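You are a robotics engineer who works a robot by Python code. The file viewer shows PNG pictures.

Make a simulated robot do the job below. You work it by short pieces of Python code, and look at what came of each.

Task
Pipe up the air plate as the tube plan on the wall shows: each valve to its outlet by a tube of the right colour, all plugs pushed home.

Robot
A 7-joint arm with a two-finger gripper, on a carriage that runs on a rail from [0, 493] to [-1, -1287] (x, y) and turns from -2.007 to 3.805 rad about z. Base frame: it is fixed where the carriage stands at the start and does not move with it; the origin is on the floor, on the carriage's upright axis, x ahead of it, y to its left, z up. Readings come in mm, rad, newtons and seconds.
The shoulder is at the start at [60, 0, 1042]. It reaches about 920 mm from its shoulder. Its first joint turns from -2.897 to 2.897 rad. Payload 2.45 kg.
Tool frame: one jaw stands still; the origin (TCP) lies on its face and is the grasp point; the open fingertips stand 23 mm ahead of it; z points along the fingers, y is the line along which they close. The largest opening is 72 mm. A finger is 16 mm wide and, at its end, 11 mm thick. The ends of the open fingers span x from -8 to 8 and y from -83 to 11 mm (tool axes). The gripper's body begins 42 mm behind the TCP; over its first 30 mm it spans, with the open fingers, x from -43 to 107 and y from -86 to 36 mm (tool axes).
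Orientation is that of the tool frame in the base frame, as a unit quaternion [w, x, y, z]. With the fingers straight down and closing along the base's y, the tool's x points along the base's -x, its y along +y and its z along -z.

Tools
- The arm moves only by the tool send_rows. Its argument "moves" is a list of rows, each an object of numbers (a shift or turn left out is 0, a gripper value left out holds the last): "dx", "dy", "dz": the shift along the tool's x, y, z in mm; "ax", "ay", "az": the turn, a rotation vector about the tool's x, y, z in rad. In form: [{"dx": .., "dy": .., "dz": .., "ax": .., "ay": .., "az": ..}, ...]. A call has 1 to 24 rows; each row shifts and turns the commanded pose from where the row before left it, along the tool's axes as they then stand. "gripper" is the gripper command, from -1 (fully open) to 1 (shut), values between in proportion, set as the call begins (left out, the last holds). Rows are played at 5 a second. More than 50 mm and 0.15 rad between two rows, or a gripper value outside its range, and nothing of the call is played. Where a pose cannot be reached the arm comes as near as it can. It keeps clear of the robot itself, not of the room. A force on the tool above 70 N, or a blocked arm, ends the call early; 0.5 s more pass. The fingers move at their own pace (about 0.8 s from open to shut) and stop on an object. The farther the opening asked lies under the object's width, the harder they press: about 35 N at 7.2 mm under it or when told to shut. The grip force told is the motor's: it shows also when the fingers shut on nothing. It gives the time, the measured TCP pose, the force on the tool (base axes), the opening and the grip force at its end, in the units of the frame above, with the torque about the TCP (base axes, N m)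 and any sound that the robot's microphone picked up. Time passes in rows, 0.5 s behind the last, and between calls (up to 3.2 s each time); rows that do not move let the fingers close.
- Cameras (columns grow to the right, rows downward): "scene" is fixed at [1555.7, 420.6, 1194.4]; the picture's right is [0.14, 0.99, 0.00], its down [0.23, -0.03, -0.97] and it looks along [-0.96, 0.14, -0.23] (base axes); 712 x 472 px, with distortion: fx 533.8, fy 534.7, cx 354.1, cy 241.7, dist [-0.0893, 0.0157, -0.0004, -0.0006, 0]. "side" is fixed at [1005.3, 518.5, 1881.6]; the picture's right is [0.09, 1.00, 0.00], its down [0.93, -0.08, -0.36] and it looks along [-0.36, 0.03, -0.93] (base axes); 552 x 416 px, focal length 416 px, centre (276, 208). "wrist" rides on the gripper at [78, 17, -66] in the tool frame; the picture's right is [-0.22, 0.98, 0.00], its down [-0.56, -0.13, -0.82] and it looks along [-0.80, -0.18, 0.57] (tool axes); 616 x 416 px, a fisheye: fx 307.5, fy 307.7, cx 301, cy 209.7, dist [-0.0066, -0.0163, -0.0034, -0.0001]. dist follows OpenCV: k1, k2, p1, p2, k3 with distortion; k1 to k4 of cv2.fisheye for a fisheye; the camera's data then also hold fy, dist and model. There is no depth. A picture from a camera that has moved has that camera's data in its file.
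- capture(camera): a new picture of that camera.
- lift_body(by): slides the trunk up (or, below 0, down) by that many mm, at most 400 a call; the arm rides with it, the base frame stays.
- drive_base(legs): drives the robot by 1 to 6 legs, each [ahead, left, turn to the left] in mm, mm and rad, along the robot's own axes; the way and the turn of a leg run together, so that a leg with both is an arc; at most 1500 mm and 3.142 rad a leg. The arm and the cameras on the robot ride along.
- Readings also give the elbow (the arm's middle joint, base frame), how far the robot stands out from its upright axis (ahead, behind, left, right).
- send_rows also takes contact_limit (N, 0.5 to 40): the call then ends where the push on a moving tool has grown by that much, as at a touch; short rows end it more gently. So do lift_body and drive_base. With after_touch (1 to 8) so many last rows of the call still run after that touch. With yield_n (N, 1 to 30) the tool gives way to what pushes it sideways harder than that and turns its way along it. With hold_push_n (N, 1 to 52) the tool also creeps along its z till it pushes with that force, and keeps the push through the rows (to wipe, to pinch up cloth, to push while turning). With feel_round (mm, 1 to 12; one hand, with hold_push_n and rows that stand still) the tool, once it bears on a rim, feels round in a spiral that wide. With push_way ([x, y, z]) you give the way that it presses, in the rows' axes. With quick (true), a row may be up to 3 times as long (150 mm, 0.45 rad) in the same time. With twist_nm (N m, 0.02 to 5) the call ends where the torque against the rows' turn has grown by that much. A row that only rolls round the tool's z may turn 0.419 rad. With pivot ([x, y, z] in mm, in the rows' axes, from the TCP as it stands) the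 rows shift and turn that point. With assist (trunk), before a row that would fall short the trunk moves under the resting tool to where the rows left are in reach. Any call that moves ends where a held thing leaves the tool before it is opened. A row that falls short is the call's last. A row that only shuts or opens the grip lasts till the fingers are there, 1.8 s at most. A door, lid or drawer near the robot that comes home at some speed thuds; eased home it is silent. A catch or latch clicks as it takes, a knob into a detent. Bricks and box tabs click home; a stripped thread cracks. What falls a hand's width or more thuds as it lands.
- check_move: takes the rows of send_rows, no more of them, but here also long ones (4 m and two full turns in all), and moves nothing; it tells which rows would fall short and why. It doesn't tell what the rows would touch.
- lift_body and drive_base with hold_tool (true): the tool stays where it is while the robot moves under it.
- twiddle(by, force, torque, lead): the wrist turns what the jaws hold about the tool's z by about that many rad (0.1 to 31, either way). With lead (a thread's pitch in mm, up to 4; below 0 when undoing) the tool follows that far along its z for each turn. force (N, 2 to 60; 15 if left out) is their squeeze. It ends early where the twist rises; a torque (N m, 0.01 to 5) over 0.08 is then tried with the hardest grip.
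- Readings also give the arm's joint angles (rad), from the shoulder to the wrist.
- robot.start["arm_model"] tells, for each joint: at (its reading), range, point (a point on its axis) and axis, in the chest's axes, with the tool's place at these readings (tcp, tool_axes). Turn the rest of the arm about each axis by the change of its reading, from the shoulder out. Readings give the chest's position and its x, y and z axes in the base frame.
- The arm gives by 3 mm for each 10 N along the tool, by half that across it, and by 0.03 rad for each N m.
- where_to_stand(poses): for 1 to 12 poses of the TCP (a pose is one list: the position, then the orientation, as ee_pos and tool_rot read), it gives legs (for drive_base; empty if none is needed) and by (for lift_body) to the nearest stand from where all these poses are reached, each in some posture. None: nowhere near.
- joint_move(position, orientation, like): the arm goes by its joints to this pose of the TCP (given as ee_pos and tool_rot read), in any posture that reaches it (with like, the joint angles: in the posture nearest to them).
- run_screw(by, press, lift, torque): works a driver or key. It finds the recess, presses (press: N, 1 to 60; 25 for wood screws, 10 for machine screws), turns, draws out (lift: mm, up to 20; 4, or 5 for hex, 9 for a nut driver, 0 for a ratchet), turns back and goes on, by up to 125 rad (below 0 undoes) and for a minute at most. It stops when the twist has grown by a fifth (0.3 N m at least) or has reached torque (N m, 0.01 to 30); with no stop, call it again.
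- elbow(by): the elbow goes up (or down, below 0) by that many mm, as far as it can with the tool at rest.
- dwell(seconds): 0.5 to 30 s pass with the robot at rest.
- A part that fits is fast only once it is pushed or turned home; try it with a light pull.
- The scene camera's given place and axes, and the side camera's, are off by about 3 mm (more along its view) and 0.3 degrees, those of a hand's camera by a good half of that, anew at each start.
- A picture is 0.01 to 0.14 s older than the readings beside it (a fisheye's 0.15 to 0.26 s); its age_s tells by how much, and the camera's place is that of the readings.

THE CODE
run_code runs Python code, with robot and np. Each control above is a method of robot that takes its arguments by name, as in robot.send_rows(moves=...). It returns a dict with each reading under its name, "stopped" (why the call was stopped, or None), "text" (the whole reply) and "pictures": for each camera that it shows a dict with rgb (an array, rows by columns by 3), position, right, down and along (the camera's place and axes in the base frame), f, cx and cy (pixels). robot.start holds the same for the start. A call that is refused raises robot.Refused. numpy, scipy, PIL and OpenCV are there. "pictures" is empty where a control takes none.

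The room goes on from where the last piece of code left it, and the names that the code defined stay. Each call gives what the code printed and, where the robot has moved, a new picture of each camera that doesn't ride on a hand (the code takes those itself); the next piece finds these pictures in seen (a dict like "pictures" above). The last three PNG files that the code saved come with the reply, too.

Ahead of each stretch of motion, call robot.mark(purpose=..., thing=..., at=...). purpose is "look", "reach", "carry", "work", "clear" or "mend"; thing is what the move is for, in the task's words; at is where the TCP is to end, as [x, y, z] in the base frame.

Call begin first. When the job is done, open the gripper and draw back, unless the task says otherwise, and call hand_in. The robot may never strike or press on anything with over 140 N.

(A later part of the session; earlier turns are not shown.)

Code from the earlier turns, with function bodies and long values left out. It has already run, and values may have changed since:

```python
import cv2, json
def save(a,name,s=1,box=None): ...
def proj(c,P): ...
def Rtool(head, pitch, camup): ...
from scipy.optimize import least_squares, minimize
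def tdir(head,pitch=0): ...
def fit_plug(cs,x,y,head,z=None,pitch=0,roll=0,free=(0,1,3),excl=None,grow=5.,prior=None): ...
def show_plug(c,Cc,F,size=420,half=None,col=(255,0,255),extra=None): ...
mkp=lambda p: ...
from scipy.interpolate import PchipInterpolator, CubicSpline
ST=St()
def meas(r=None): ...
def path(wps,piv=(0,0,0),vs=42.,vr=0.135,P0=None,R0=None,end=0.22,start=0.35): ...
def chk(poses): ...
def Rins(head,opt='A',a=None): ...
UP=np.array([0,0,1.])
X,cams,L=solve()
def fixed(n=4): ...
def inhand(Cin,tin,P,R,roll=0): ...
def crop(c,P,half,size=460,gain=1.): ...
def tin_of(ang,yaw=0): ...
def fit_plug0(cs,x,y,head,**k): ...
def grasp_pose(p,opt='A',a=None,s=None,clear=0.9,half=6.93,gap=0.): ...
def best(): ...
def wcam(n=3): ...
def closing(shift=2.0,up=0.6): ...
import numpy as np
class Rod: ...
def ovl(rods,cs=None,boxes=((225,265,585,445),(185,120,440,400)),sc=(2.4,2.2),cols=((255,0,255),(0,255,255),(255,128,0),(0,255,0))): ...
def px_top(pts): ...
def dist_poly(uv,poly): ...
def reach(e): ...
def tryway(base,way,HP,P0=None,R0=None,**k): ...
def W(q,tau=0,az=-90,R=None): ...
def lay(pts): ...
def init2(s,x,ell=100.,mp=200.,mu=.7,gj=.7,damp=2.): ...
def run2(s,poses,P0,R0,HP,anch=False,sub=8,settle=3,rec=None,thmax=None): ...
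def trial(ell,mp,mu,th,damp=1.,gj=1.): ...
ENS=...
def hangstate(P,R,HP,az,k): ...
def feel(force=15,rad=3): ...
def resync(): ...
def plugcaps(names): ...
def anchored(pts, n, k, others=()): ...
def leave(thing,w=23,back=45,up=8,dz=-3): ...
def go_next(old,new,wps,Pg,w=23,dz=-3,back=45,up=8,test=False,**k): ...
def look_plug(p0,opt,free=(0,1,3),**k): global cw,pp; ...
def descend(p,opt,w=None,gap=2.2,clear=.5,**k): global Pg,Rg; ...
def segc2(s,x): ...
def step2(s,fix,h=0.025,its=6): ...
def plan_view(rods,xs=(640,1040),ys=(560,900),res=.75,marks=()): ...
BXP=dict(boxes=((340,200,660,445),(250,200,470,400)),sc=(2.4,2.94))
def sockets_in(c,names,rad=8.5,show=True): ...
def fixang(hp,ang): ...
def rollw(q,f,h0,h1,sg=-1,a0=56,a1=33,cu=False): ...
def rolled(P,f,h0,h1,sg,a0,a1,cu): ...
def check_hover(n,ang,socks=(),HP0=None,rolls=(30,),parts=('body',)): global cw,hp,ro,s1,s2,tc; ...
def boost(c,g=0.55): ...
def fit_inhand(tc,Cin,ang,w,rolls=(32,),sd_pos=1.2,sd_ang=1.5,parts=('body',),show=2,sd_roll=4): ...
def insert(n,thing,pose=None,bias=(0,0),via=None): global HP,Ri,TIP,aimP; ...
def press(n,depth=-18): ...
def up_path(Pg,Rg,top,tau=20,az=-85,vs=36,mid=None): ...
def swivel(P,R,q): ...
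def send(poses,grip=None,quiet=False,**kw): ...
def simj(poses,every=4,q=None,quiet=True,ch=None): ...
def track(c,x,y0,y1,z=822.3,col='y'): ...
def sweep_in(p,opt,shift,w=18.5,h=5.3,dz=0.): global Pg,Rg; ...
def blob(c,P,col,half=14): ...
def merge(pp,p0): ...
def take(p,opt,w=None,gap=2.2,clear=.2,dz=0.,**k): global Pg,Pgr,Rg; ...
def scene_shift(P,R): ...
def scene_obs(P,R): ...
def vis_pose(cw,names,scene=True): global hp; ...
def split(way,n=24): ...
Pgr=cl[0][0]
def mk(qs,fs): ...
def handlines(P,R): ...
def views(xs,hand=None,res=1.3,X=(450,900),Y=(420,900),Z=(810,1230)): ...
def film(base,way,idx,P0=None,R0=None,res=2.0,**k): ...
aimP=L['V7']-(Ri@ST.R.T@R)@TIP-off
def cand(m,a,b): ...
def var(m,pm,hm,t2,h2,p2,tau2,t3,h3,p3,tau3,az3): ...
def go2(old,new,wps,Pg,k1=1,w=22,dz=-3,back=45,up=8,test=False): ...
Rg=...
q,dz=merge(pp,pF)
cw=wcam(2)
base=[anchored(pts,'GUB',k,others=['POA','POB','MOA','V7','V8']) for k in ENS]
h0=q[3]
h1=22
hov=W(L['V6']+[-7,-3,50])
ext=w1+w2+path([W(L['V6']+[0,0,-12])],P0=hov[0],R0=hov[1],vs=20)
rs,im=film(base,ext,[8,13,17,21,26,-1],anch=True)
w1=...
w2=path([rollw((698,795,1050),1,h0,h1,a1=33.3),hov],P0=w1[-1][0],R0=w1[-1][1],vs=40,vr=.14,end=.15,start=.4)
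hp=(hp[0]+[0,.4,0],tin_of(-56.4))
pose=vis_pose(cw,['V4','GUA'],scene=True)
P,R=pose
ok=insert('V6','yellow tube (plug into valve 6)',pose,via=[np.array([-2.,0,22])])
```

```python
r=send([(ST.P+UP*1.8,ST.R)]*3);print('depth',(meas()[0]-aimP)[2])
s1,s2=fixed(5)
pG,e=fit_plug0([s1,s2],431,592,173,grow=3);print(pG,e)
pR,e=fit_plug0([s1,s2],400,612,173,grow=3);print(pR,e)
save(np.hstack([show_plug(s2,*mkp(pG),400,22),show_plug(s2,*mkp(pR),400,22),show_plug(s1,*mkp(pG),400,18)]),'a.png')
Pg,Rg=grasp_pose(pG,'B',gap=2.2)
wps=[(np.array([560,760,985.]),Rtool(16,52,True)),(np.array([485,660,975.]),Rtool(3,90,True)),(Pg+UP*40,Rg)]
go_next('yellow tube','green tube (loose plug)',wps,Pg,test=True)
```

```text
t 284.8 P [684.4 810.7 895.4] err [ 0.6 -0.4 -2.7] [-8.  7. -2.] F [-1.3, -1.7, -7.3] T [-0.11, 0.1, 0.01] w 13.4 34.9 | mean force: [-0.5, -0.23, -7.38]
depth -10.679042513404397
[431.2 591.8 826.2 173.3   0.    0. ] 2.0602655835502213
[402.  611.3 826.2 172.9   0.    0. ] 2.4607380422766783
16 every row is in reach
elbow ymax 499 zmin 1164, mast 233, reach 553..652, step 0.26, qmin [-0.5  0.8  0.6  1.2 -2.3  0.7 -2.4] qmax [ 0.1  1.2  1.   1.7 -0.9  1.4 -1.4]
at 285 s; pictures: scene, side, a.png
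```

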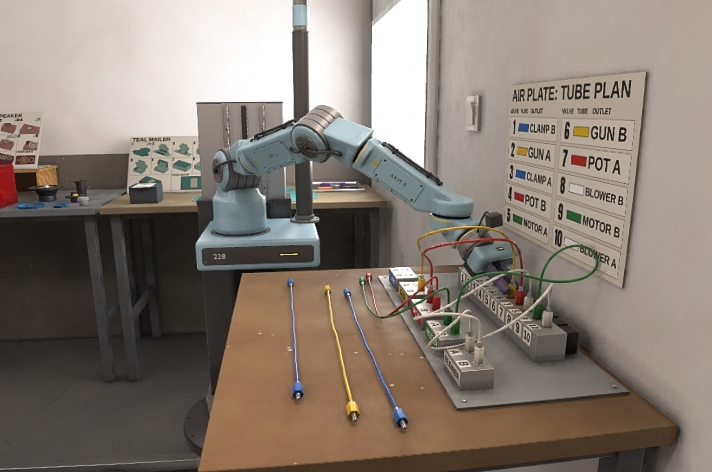

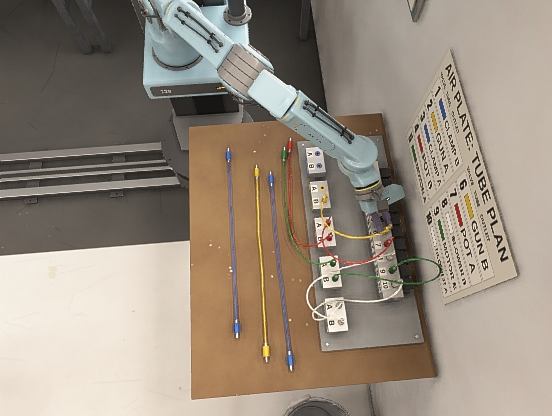

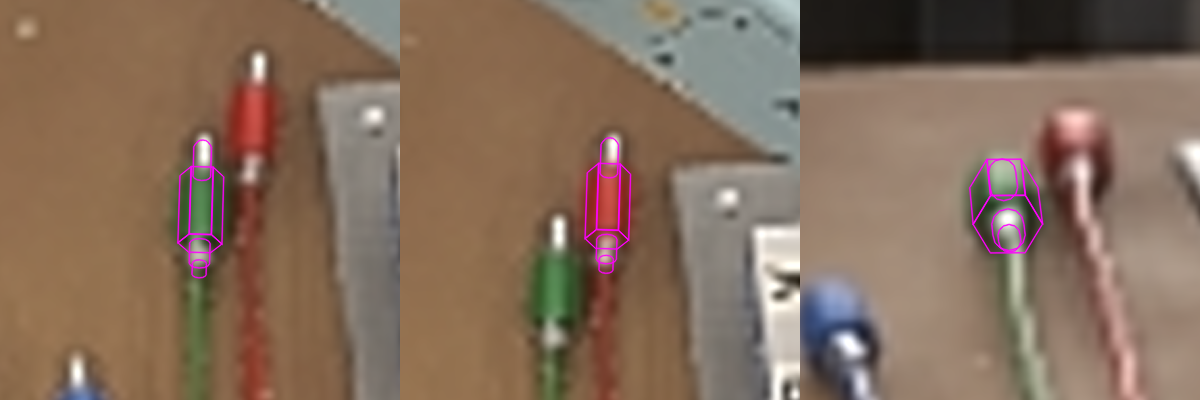

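```python
r=go_next('yellow tube','green tube (loose plug)',wps,Pg,w=22,dz=-3.6)
s1,s2=fixed(5);Pg,Rg=look_plug(pG,'B',free=(0,1,3,5),grow=3)
save(ovl([],**BXP),'b.png')
save(np.hstack([crop(s1,L['V7']+UP*12,26,600)[0],cv2.resize(cw['rgb'],(888,600),interpolation=cv2.INTER_CUBIC)]),'c.png')
```

```text
16 every row is in reach
t 289.4 P [442.8 579.  885.8] err [ 0.3 -2.3  1.2] [-1.  3. -2.] F [0.0, -0.2, -0.8] T [0.02, 0.0, -0.04] w 22.1 0.1 | 
[0.08, 1.147, 1.002, 1.66, -0.885, 1.407, -2.403] [441.1, 302.6, 1195.1]
plug [434.8 588.8 826.2 172.9   0.   -4.3] 1.48 off [-0.2 -1.5  1. ]
at 289 s; pictures: scene, side, a.png, b.png, c.png
```

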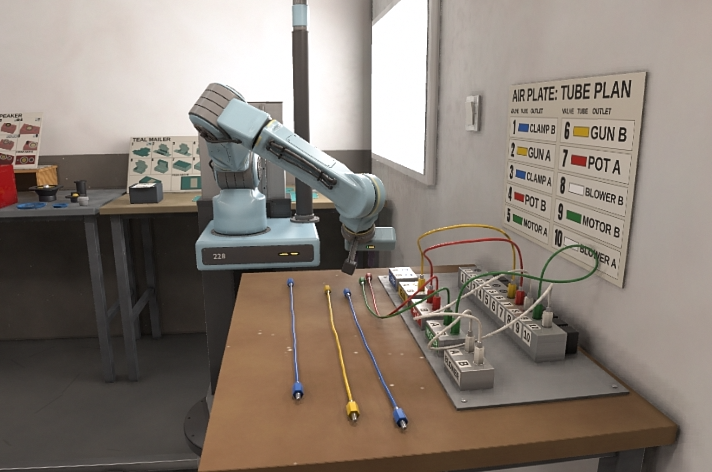

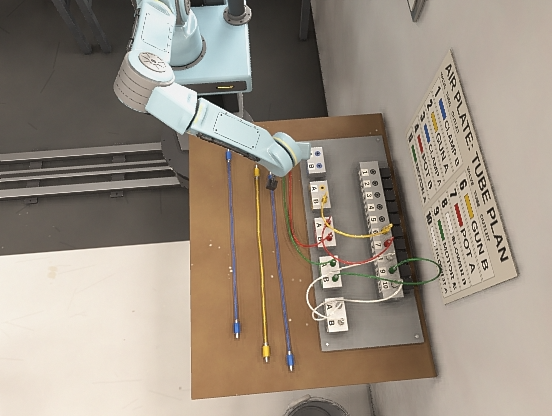

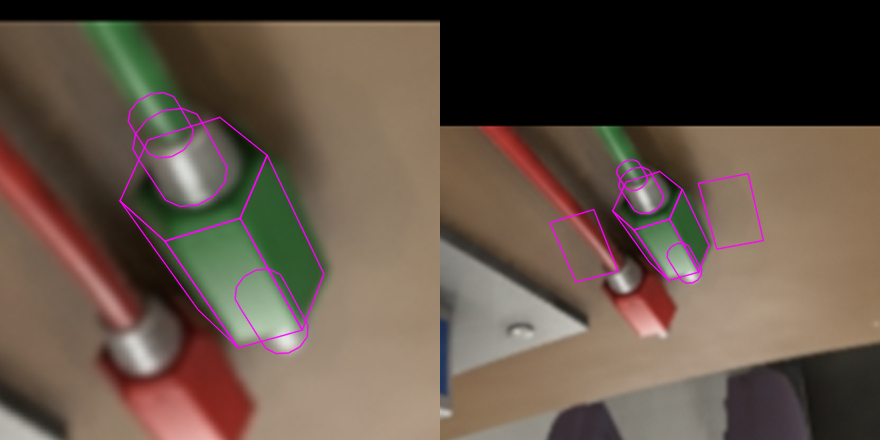

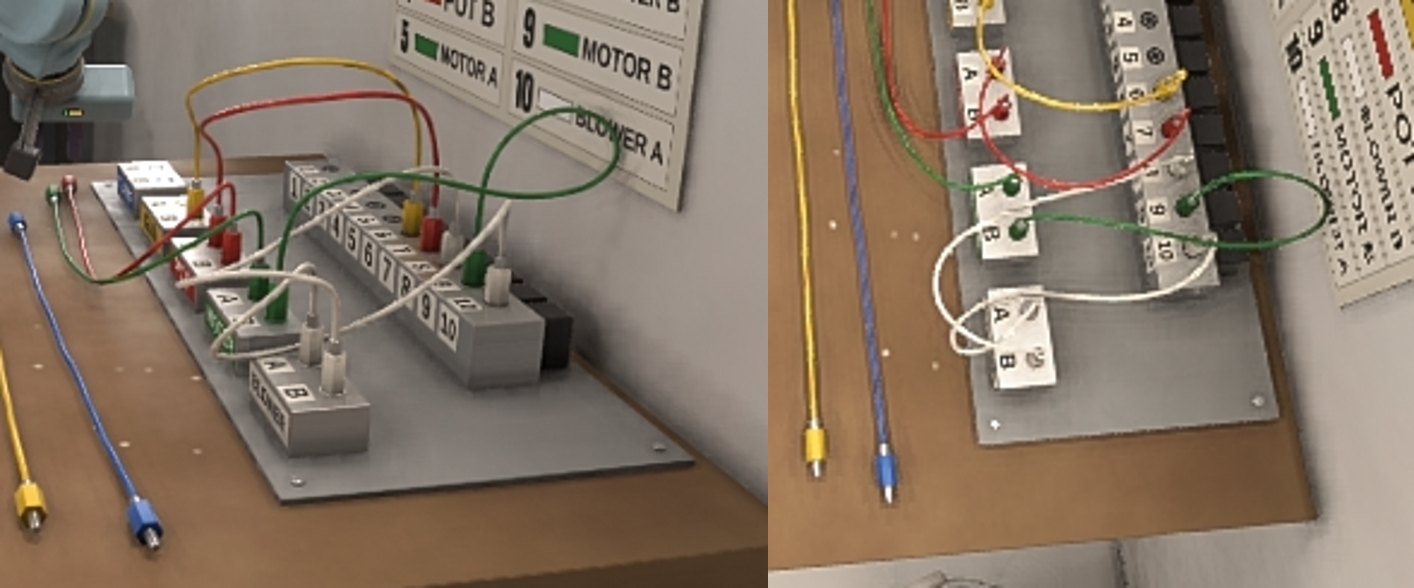

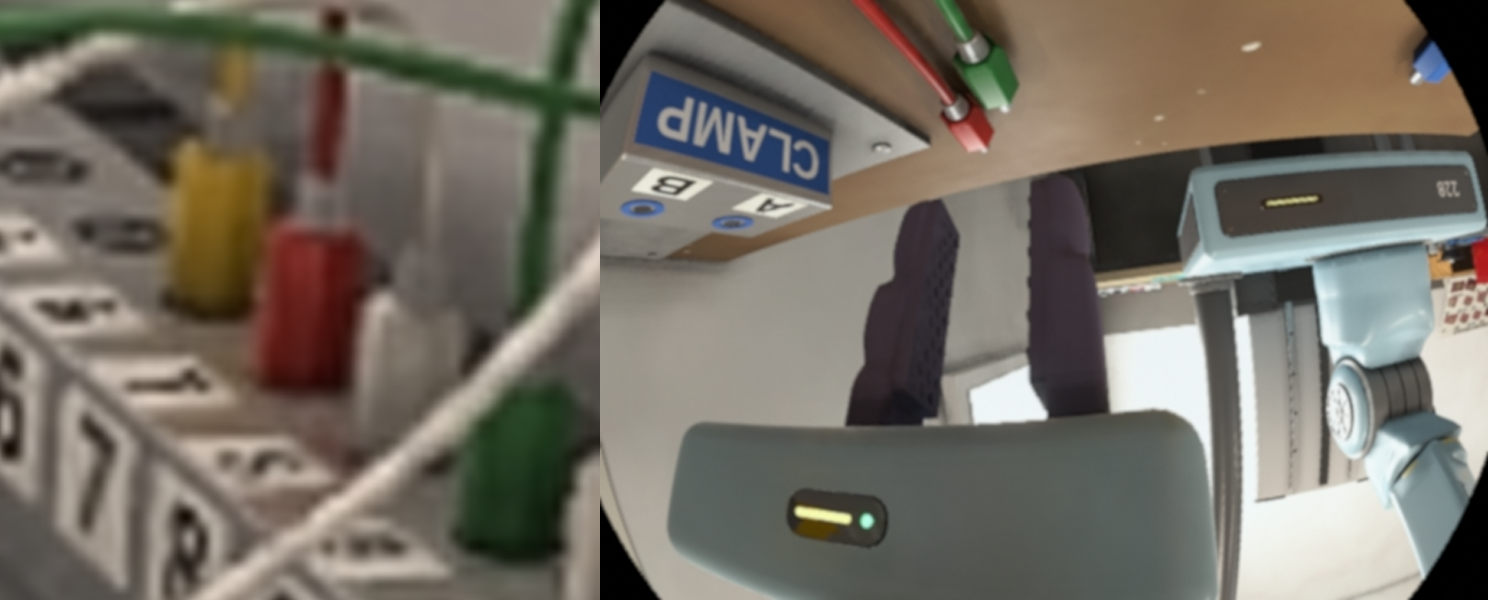

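```python
pRw,e=fit_plug([cw],405,608,173,z=826.2,free=(0,1,3),grow=2);print(pRw,e)
for z in (826,824.5): print(z,[track(cw,x,596,615,z=z,col='r') for x in (428,435,442,450,460,475)])
q,dz=merge(pp,pG);print(q,dz)
t=tdir(pp[3]);n=np.array([-t[1],t[0],0])
for x in (428,435,442,450):
    y=track(cw,x,596,615,z=825.8,col='r')[0];print(x,(np.array([x,y,0])-pp[:3]*[1,1,0])@n)
print(n,Rg[:,1])
```

```text
[406.  607.6 826.2 173.4   0.    0. ] 1.3897510330585736
826 [(np.float64(604.3), np.float64(3.8)), (np.float64(603.1), np.float64(3.8)), (np.float64(602.2), np.float64(3.7)), (np.float64(601.4), np.float64(3.7)), (np.float64(600.2), np.float64(3.6)), (np.float64(598.5), np.float64(3.6))]
824.5 [(np.float64(605.0), np.float64(4.0)), (np.float64(604.0), np.float64(3.9)), (np.float64(603.1), np.float64(3.9)), (np.float64(602.2), np.float64(3.6)), (np.float64(601.1), np.float64(3.7)), (np.float64(599.4), np.float64(3.6))]
[432.  589.1 826.2 172.9   0.   -4.3] -1.3
428 -14.760126245835515
435 -14.340112033897919
442 -14.316997066834212
450 -14.517379530118138
[-0.1 -1.   0. ] [-0.1 -1.  -0. ]
at 289 s; pictures: none, as the robot has not moved
```

```python
robot.mark(purpose='reach',thing='green tube (loose plug)',at=[float(v) for v in grasp_pose(q,'B',gap=2.2)[0]+Rg[:,1]*10])
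sweep_in(q,'B',10.0,h=8.5,dz=-1.1)
print(ST.r['wrist_force'],ST.r['gripper_width'])
s1,s2=fixed(3);cw=wcam(2)
save(cv2.resize(cw['rgb'][:260,100:460],None,fx=2.5,fy=2.5,interpolation=cv2.INTER_CUBIC),'b.png')
```

```text
t 292.2 P [442.1 567.3 847.8] err [ 0.5 -2.7  0.2] [ 4. -0.  6.] F [0.6, 0.5, 2.1] T [0.06, 0.0, -0.01] w 18.4 0.1 | stopped in row 6: the force on the tool changed by as much as was asked; the commanded pose now lies on the row's line, as far along as the tool got
corner z 823.8525440782599 shifted 9.755471859891575
[0.6, 0.5, 2.1] 18.4
at 292 s; pictures: scene, side, a.png, b.png
```

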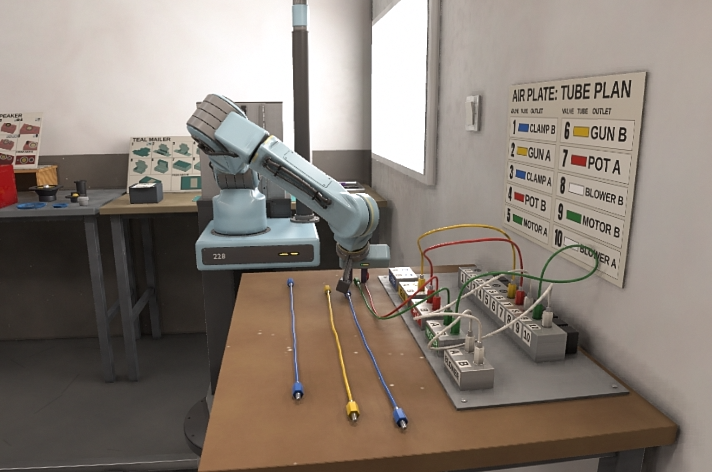

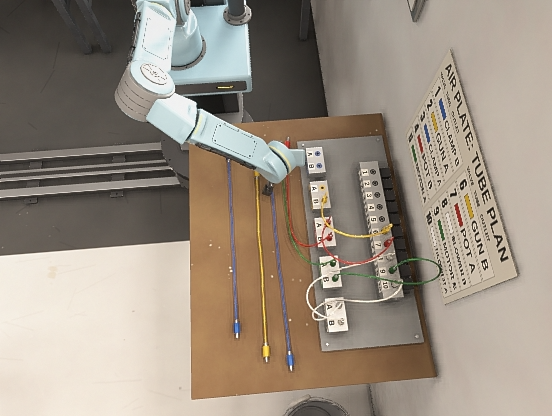

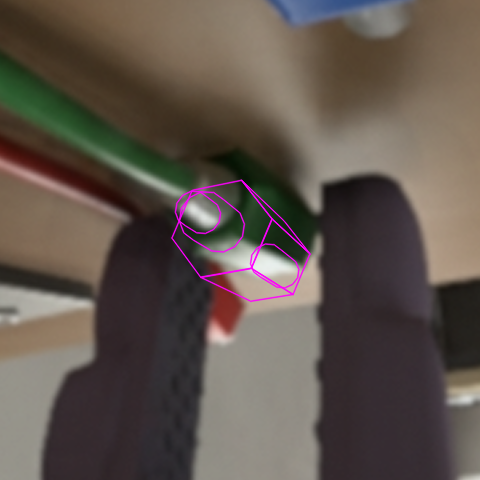

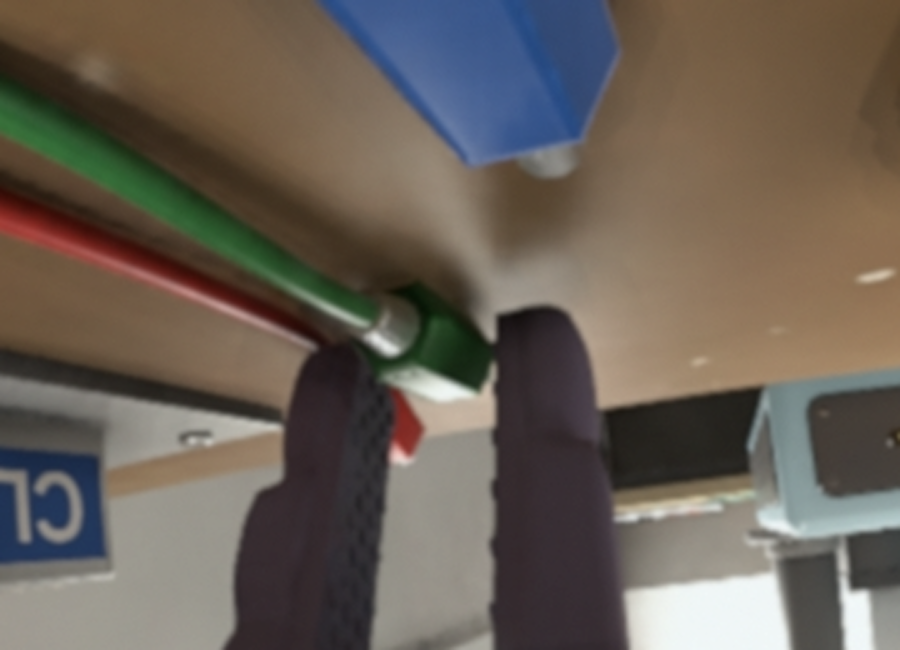

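```python
P,R=best();cw=wcam(3)
res=[]
for h_ in (173,183):
  for r0 in (0,20,-20):
    p3,e=fit_plug([cw],433,578,h_,z=826.2-1.2,roll=r0,free=(0,1,3,5),grow=1.5);res.append((e,p3));print(p3,round(e,2),R.T@(p3[:3]-P))
p3=min(res,key=lambda a:a[0])[1]
w=18.4;fp=[P+np.array([[8,y0,23],[-8,y0,23],[-8,y1,23],[8,y1,23]])@R.T for y0,y1 in((0,11),(-w,-w-11))]
print(fp[1])
print([track(cw,x,590,615,z=824.5,col='r') for x in (445,455,465,480)])
save(np.hstack([np.clip(show_plug(boost(cw),*mkp(p3),600,70,extra=fp),0,255).astype(np.uint8),crop(boost(cw),p3[:3],70,600)[0]]),'a.png')
```

```text
[423.4 574.3 825.  196.1   0.   39.6] 2.24 [-2.7 -2.9 28.8]
[423.3 574.2 825.  196.    0.  -17.9] 2.22 [-2.7 -2.7 28.9]
[422.9 574.3 825.  195.4   0.  -18.3] 2.21 [-3.  -2.8 29.1]
[425.1 583.2 825.  181.5   0.   -3.4] 2.18 [ -2.1 -11.9  28.5]
[426.2 583.  825.  182.2   0.   -2.1] 2.21 [ -1.2 -11.8  27.8]
[432.3 570.9 825.  197.3   0.    3.6] 2.14 [ 5.  -0.5 23.6]
[[437.2 588.3 823.9]
 [424.1 589.8 832.9]
 [425.4 600.8 832.9]
 [438.5 599.2 824. ]]
[(np.float64(609.5), np.float64(18.3)), (np.float64(592.9), np.float64(4.6)), (np.float64(592.7), np.float64(5.0)), (np.float64(592.7), np.float64(5.4))]
at 292 s; pictures: a.png
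```

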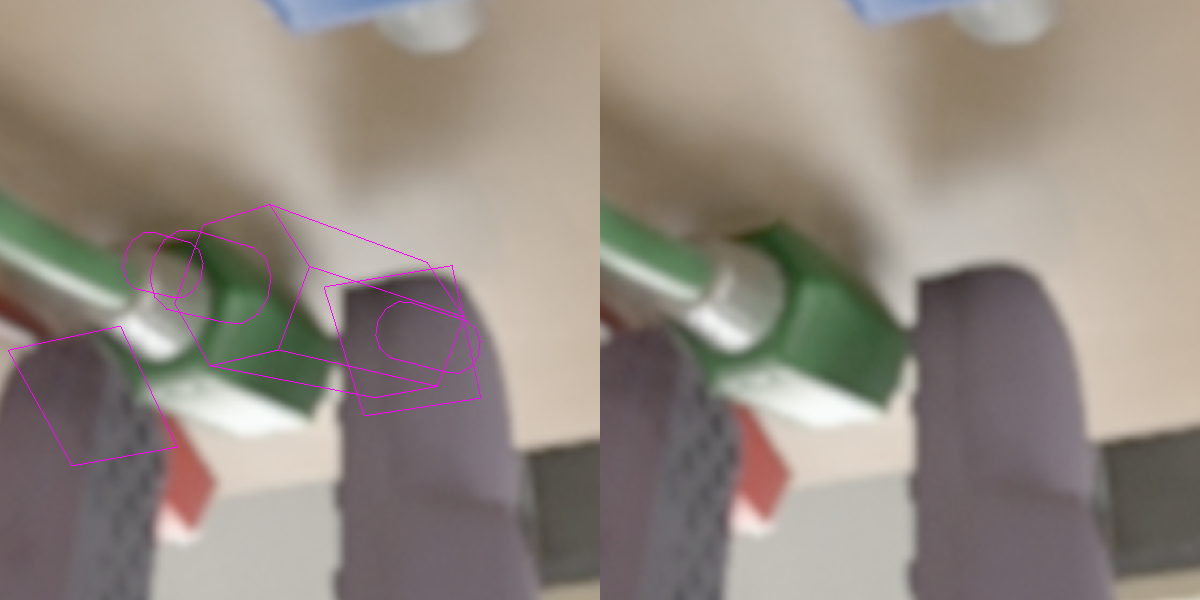

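```python
_,m=crop(boost(cw),p3[:3],70,600)
uv=np.array([m(*a) for a in [(180,222),(218,283),(187,357),(117,378),(315,342),(287,410),(215,428)]])
def verts(p):
    t=tdir(p[3],p[4]);n=np.cross(t,UP);n/=np.linalg.norm(n);n=-n if n[1]>0 else n;u=np.cross(n,t);u=u if u[2]>0 else -u
    v=lambda a,s:p[:3]+t*s+6.93*(np.cos(np.radians(a+p[5]))*n+np.sin(np.radians(a+p[5]))*u)
    return np.array([v(-60,-12),v(0,-12),v(60,-12),v(120,-12),v(0,12),v(60,12),v(120,12)])
s=least_squares(lambda p:np.r_[(proj(cw,verts(p))-uv).ravel(),p[4]*1.,(p[0]-432)*.2],[432,580,826,178,0,0]);p4=s.x;print(p4,np.abs(s.fun).max(),R.T@(p4[:3]-P))
vv=verts(p4);t=tdir(p4[3]);n=np.array([-t[1],t[0],0]);n*=np.sign(n[1])
left=np.array([p4[:3]+t*s_+n*6.93 for s_ in(-12,-6,0,12)]);print('left widest edge in tool',(left-P)@R)
for z in (p4[2],p4[2]-1.5,p4[2]-3): print(z,[track(cw,x,588,615,z=z,col='r') for x in (450,455,465,480)])
```

```text
[430.9 581.  825.5 179.6  -0.7  -0.2] 1.1903322018353606 [  2.6 -10.4  24.7]
left widest edge in tool [[ 11.9 -18.6  18.5]
 [  7.  -18.   21.8]
 [  2.  -17.3  25.2]
 [ -7.9 -16.   31.8]]
825.4604527081435 [(np.float64(593.5), np.float64(4.2)), (np.float64(590.9), np.float64(2.3)), (np.float64(591.1), np.float64(4.1)), (np.float64(591.2), np.float64(5.0))]
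823.9604527081435 [(np.float64(593.4), np.float64(3.2)), (np.float64(593.5), np.float64(4.6)), (np.float64(593.7), np.float64(5.2)), (np.float64(593.5), np.float64(5.4))]
822.4604527081435 [(np.float64(596.4), np.float64(5.2)), (np.float64(596.2), np.float64(5.9)), (np.float64(596.1), np.float64(5.8)), (np.float64(596.0), np.float64(5.6))]
at 292 s; pictures: none, as the robot has not moved
```

```python
pr=pRw.copy();pr[:3]+=tdir(pr[3])*2.0;pr[2]-=.7
tube=np.array([[x-2,y,825.0] for x,y in ((428,604.5),(435,603.3),(442,602.4),(450,601.6),(460,600.4),(475,598.7))])
im=np.clip(show_plug(boost(cw),*mkp(pr),800,80,extra=fp+[np.vstack([tube,tube[::-1]])]),0,255).astype(np.uint8)
save(np.hstack([im,np.pad(crop(boost(s1),p4[:3]+[0,10,0],22,600)[0],((0,200),(0,0),(0,0)))]),'a.png')
```

```text
at 292 s; pictures: a.png
```

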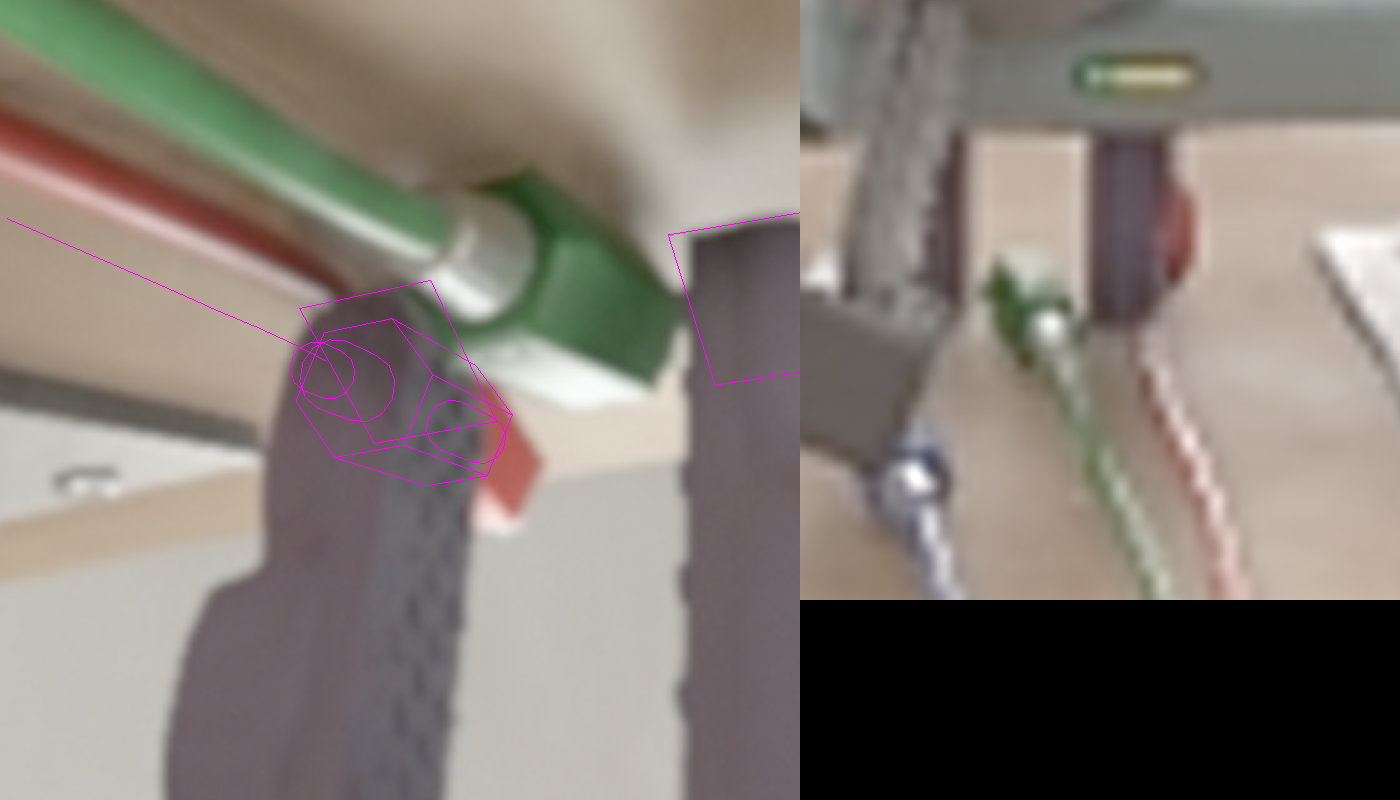

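```python
robot.mark(purpose='mend',thing='green tube (loose plug)',at=[float(v) for v in ST.P+ST.R[:,1]*7-UP*4.2])
P0_=ST.P.copy();Rg=ST.R;lat=Rg[:,1]
tq=tdir(q[3]);al=(grasp_pose(np.r_[p4[:2],826.2,q[3],0,0],'B')[0]-best()[0])@tq;print('along',al)
al=np.clip(al,-1.5,1.5)
rows=[P0_+UP*3,P0_+UP*5.4,P0_+UP*5.4+lat*3.5,P0_+UP*5.2+lat*7+tq*al,P0_+UP*4+lat*7+tq*al]
send([(p,Rg) for p in rows],quiet=True)
r=send([(P0_+lat*7+tq*al+UP*k,Rg) for k in (0,-2.5,-4,-5.2,-6.2)],contact_limit=3)
cw=wcam(2);P,R=best();print('corner z',min((P+R@[s_*8,0,23])[2] for s_ in(1,-1)));s1,s2=fixed(3)
save(np.hstack([np.clip(show_plug(boost(cw),*inhand(np.array([0,-11.5,21.5]),tin_of(-56),P,R,np.radians(30)),600,80),0,255).astype(np.uint8),crop(boost(s1),p4[:3]+[0,5,0],22,600)[0]]),'a.png')
```

```text
along -0.7153554733687275
t 295.2 P [440.9 561.1 844.3] err [-0.5 -1.9  0. ] [0. 0. 9.] F [0.2, -0.4, 0.6] T [0.0, 0.0, 0.0] w 18.4 0.1 | stopped in row 5: the force on the tool changed by as much as was asked; the commanded pose now lies on the row's line, as far along as the tool got
corner z 820.4532114708956
at 295 s; pictures: scene, side, a.png
```

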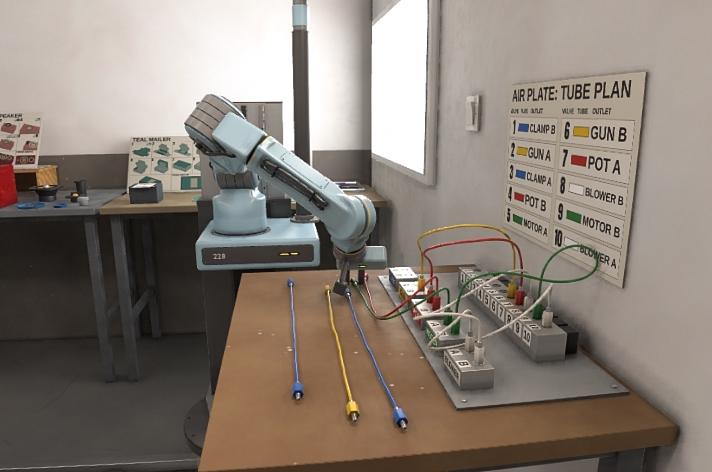

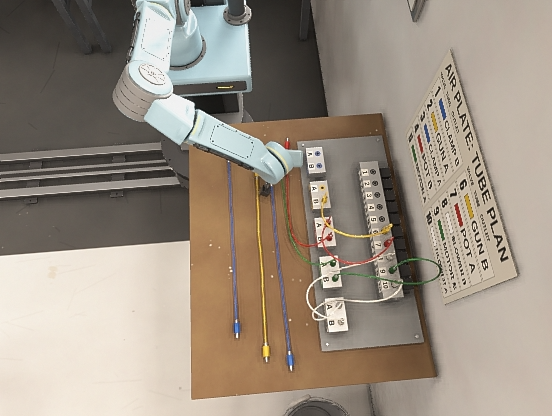

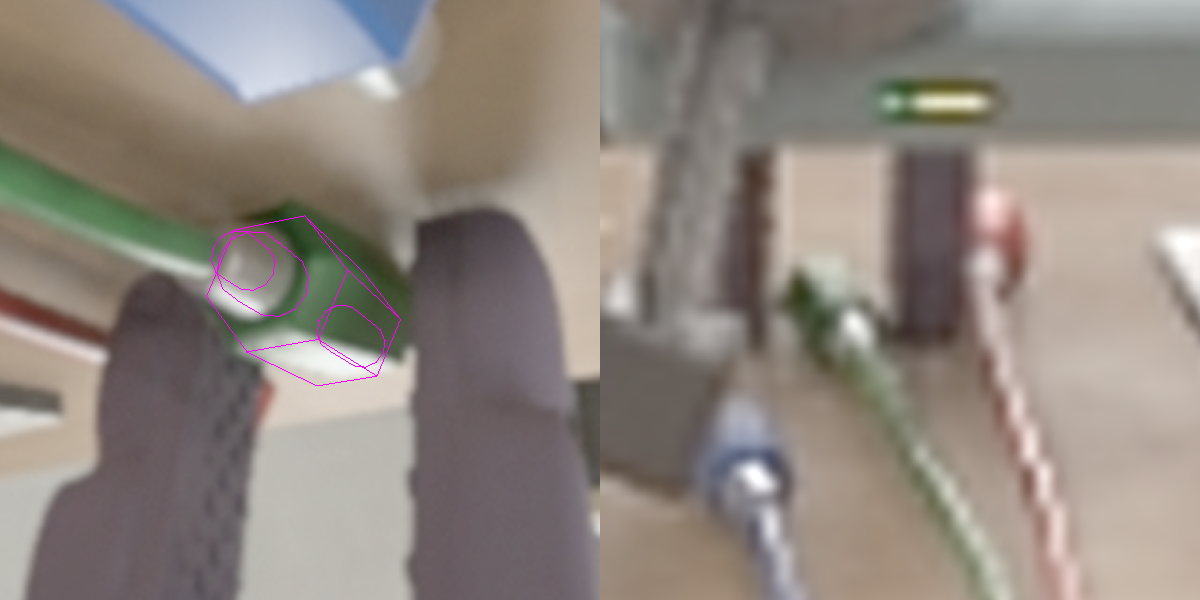

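```python
robot.mark(purpose='reach',thing='green tube (loose plug)',at=[float(v) for v in ST.P])
cl=closing(shift=0.5,up=0.0);Pgr=cl[0][0];Rg=ST.R
r=send(cl,grip=1.0)
cw=wcam(2);P,R=best();s1,s2=fixed(6)
HP=(np.array([0.2,-6.6,21.6]),tin_of(-56.7));TIP=HP[0]+24*HP[1]
save(np.clip(show_plug(boost(cw),*inhand(*HP,P,R,np.radians(30)),440,80),0,255).astype(np.uint8),'a.png')
def cscore(c,col):
    v=c['rgb'].astype(np.float32)+8;r_,g_,b_=v[...,0],v[...,1],v[...,2]
    if col=='r': s=(r_-g_*1.75)/r_*3
    elif col=='g': s=(g_-r_*1.02)/g_*4
    elif col=='y': s=np.minimum((g_-b_*1.7)/g_*4,(g_/r_-.68)*10)
    elif col=='b': s=(b_-r_*1.1)/b_*4
    return np.clip(s,0,1)
from scipy import ndimage as ndi
def trace(ctrl,col,fix=(2,2),Ln=None,n=90,cs=None):
    cs=cs or (s1,s2);ctrl=np.array(ctrl,float);u=np.r_[0,np.cumsum(np.linalg.norm(np.diff(ctrl,axis=0),axis=1))];uu=np.linspace(0,u[-1],n)
    M=CubicSpline(u,np.eye(len(u)),bc_type='natural')(uu)
    DT=[ndi.gaussian_filter(ndi.distance_transform_edt(cscore(c,col)<.3),.7) for c in cs]
    def full(x):
        q_=ctrl.copy();q_[fix[0]:len(q_)-fix[1]]+=x.reshape(-1,3);return q_
    def f(x,sc):
        X_=M@full(x);e=[]
        for c,D in zip(cs,DT):
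            uv=proj(c,X_);d=ndi.map_coordinates(D,[uv[:,1],uv[:,0]],order=1,mode='nearest');e.append(d/np.sqrt(1+(d/sc)**2))
        sg=np.diff(X_,axis=0);l=np.linalg.norm(sg,axis=1);e.append(np.diff(sg/l[:,None],axis=0).ravel()*6);e.append(x*.01)
        if Ln: e.append([(l.sum()-Ln)*.15])
        return np.concatenate(e)
    x=np.zeros(3*(len(ctrl)-sum(fix)))
    for sc in (15,5,2): x=least_squares(f,x,args=(sc,),diff_step=None,x_scale=5,max_nfev=60).x
    X_=M@full(x);print(col,'len',round(np.linalg.norm(np.diff(X_,axis=0),axis=1).sum()),'zmax',round(X_[:,2].max()));return X_,full(x)
def ends(a,b,mid): return [L[a]+UP*12,L[a]+UP*45]+list(mid)+[L[b]+UP*45,L[b]+UP*12]
TR={}
TR['R1']=trace(ends('POA','V7',[(672,676,950),(725,660,985),(785,685,1000),(795,750,1005),(765,800,990),(738,820,955)]),'r',Ln=477)
TR['Y1']=trace(ends('GUB','V6',[(600,678,955),(640,665,1000),(700,680,1025),(728,735,1030),(720,790,1010),(702,818,960)]),'y',Ln=477)
print(TR['R1'][1].round(),TR['Y1'][1].round())
save(ovl([TR['R1'][0],TR['Y1'][0]],boxes=((340,200,600,360),(270,170,430,300)),sc=(2.9,3.6)),'b.png')
```

```text
t 296.5 P [440.9 561.1 844.3] err [-0.6 -2.4  0. ] [0. 0. 9.] F [0.2, 0.1, 0.3] T [-0.01, 0.01, 0.0] w 13.6 34.7 | mean force: [-0.03, -0.13, 0.03]
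r len 472 zmax 1004
y len 482 zmax 1013
[[661. 683. 867.]
 [661. 683. 900.]
 [683. 672. 953.]
 [704. 667. 969.]
 [792. 671. 997.]
 [784. 767. 998.]
 [749. 808. 965.]
 [743. 815. 952.]
 [731. 824. 915.]
 [731. 824. 882.]] [[ 594.  683.  867.]
 [ 594.  683.  900.]
 [ 597.  670.  955.]
 [ 641.  670.  975.]
 [ 720.  672. 1003.]
 [ 742.  753. 1011.]
 [ 732.  787.  996.]
 [ 723.  799.  978.]
 [ 697.  824.  915.]
 [ 697.  824.  882.]]
at 297 s; pictures: scene, side, a.png, b.png
```

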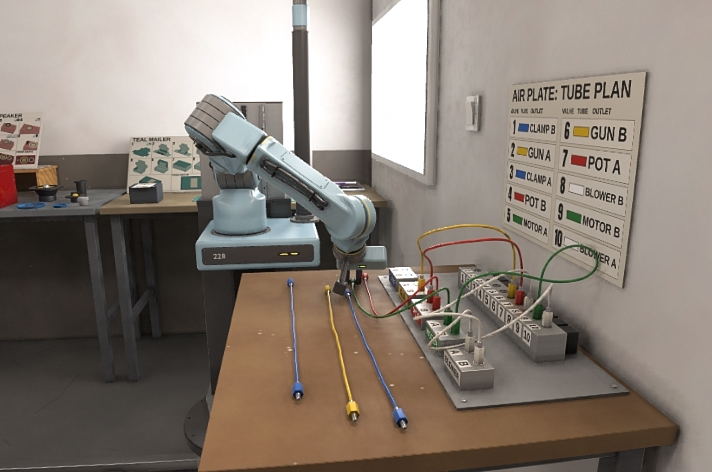

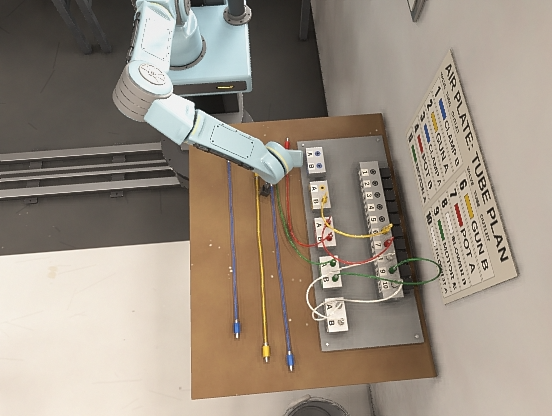

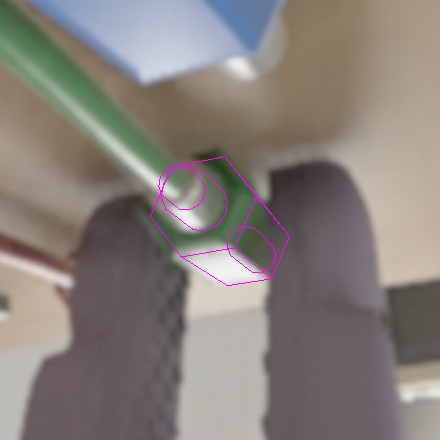

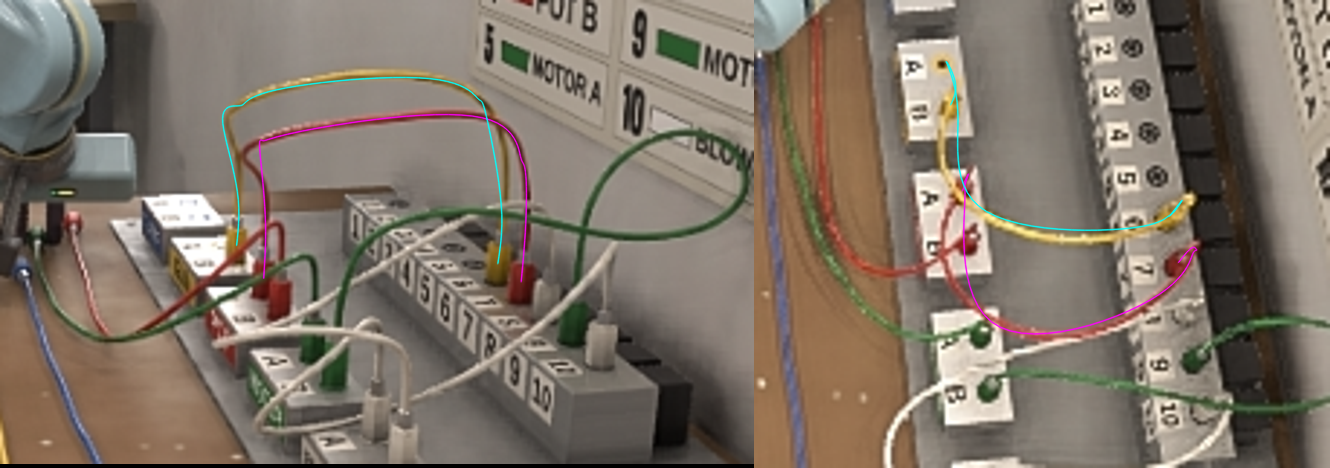

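```python
def addcaps(rd,xs,step=4):
    A,Bq,rr=rd.caps
    for x in xs:
        p=x[::step];A=np.vstack([A,p[:-1]]);Bq=np.vstack([Bq,p[1:]]);rr=np.r_[rr,np.full(len(p)-1,2.2)]
    rd.caps=(A,Bq,rr)
c=P+R@HP[0];t=R@HP[1]
pts=[c,c-t*50+[0,0,-2],(560,572,823),(640,580,826),(715,605,865),(755,645,920)]
base=[anchored(pts,'MOA',k,others=['POA','POB','MOB','V6','V7','GUB']) for k in ENS[1:]]
for b in base: addcaps(b,[TR['R1'][0],TR['Y1'][0]])
Ri=Rins(24,'B',56.7);hov=W(L['V5']+[-7,-3,50])
wp=[(Pgr+UP*30,Rg),(np.array([480,575,985.]),Rtool(-5,88,True)),W((610,630,1070),12,-60,R=Rtool(3,50,True)),W((665,730,1075),10,-60,R=Rtool(14,36,True)),W((657,810,1010),4,-60),hov]
way=path(wp,vs=44,vr=.14,end=.15);print(len(way),chk(way));simj(way)
ext=way+path([W(L['V5']+[0,0,-12])],P0=hov[0],R0=hov[1],vs=20)
def film(base,way,idx,P0=None,R0=None,res=2.0,extra=(),X=(450,900),Y=(420,900),**k):
    P0=ST.P if P0 is None else P0;R0=ST.R if R0 is None else R0
    recs=[];rs=[]
    for b in base:
        rec=[];rs.append(b.copy().run(way,P0,R0,HP,rec=rec,**k));recs.append(rec)
    cols=[]
    for i in idx:
        o=views([rec[i] for rec in recs]+list(extra),way[min(i,len(way)-1)] if i>=0 else way[-1],res=res,X=X,Y=Y);W_=max(a.shape[1] for a in o)+3
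        cols.append(np.vstack([np.pad(a,((0,3),(0,W_-a.shape[1]),(0,0))) for a in o]))
    return rs,np.hstack(cols)
rs,im=film(base,ext,[0,8,12,16,19,-1],anch=True,extra=[TR['R1'][0],TR['Y1'][0]]);save(im,'a.png')
```

```text
20 every row is in reach
elbow ymax 491 zmin 1181, mast 233, reach 513..628, step 0.14, qmin [-0.5  0.6  0.6  1.3 -2.2  0.7 -2.4] qmax [ 0.1  1.2  1.   1.8 -0.9  1.4 -1.5]
at 297 s; pictures: scene, side, a.png
```

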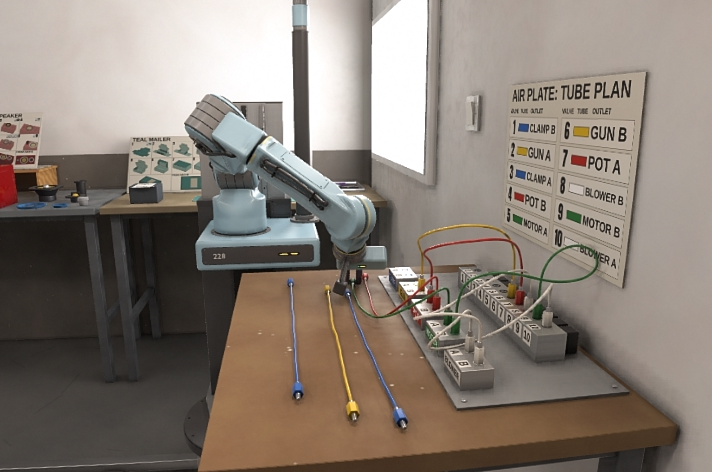

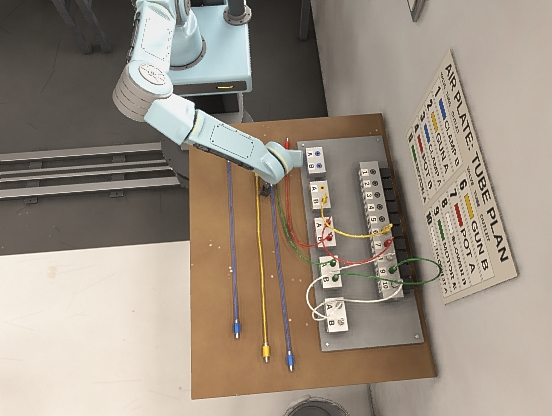

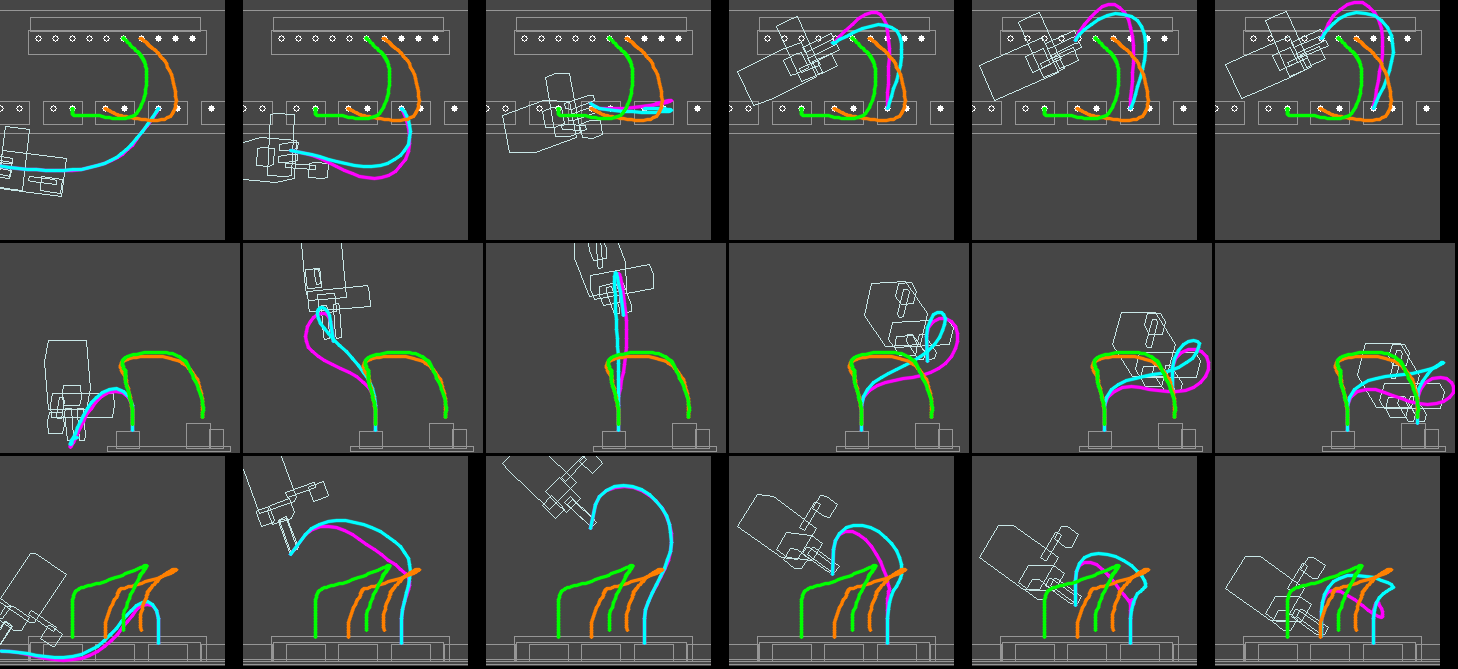

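```python
robot.mark(purpose='carry',thing='green tube (plug to valve 5)',at=[float(v) for v in hov[0]])
way=path(wp,vs=38,vr=.125,end=.15);print(len(way))
r=send(way);print(r['joint angles'],r['elbow'])
check_hover('V5',-56.7);save(ovl([],boxes=((340,170,660,415),(250,170,470,370)),sc=(2.4,2.94)),'b.png')
```

```text
22
t 301.3 P [642.3 806.1 954.3] err [ 0.3 -1.1 -1.7] [4. 4. 5.] F [-1.0, -0.2, -0.3] T [-0.03, -0.03, 0.0] w 13.6 34.9 | 
[-0.482, 1.054, 0.585, 1.316, -2.215, 0.728, -1.48] [379.0, 488.1, 1213.1]
[[-394.4    3.1   -6.8   20.8  -58.4   35.2    0.9   -2.8]
 [-384.9    2.1   -6.8   21.7  -59.    36.2    1.1   -1.5]]
off [-0.5 -1.1 -1.3] tip-socket [-7.4 -3.3 51.9] axis [-1.7 -0.4]
at 301 s; pictures: scene, side, a.png, b.png
```

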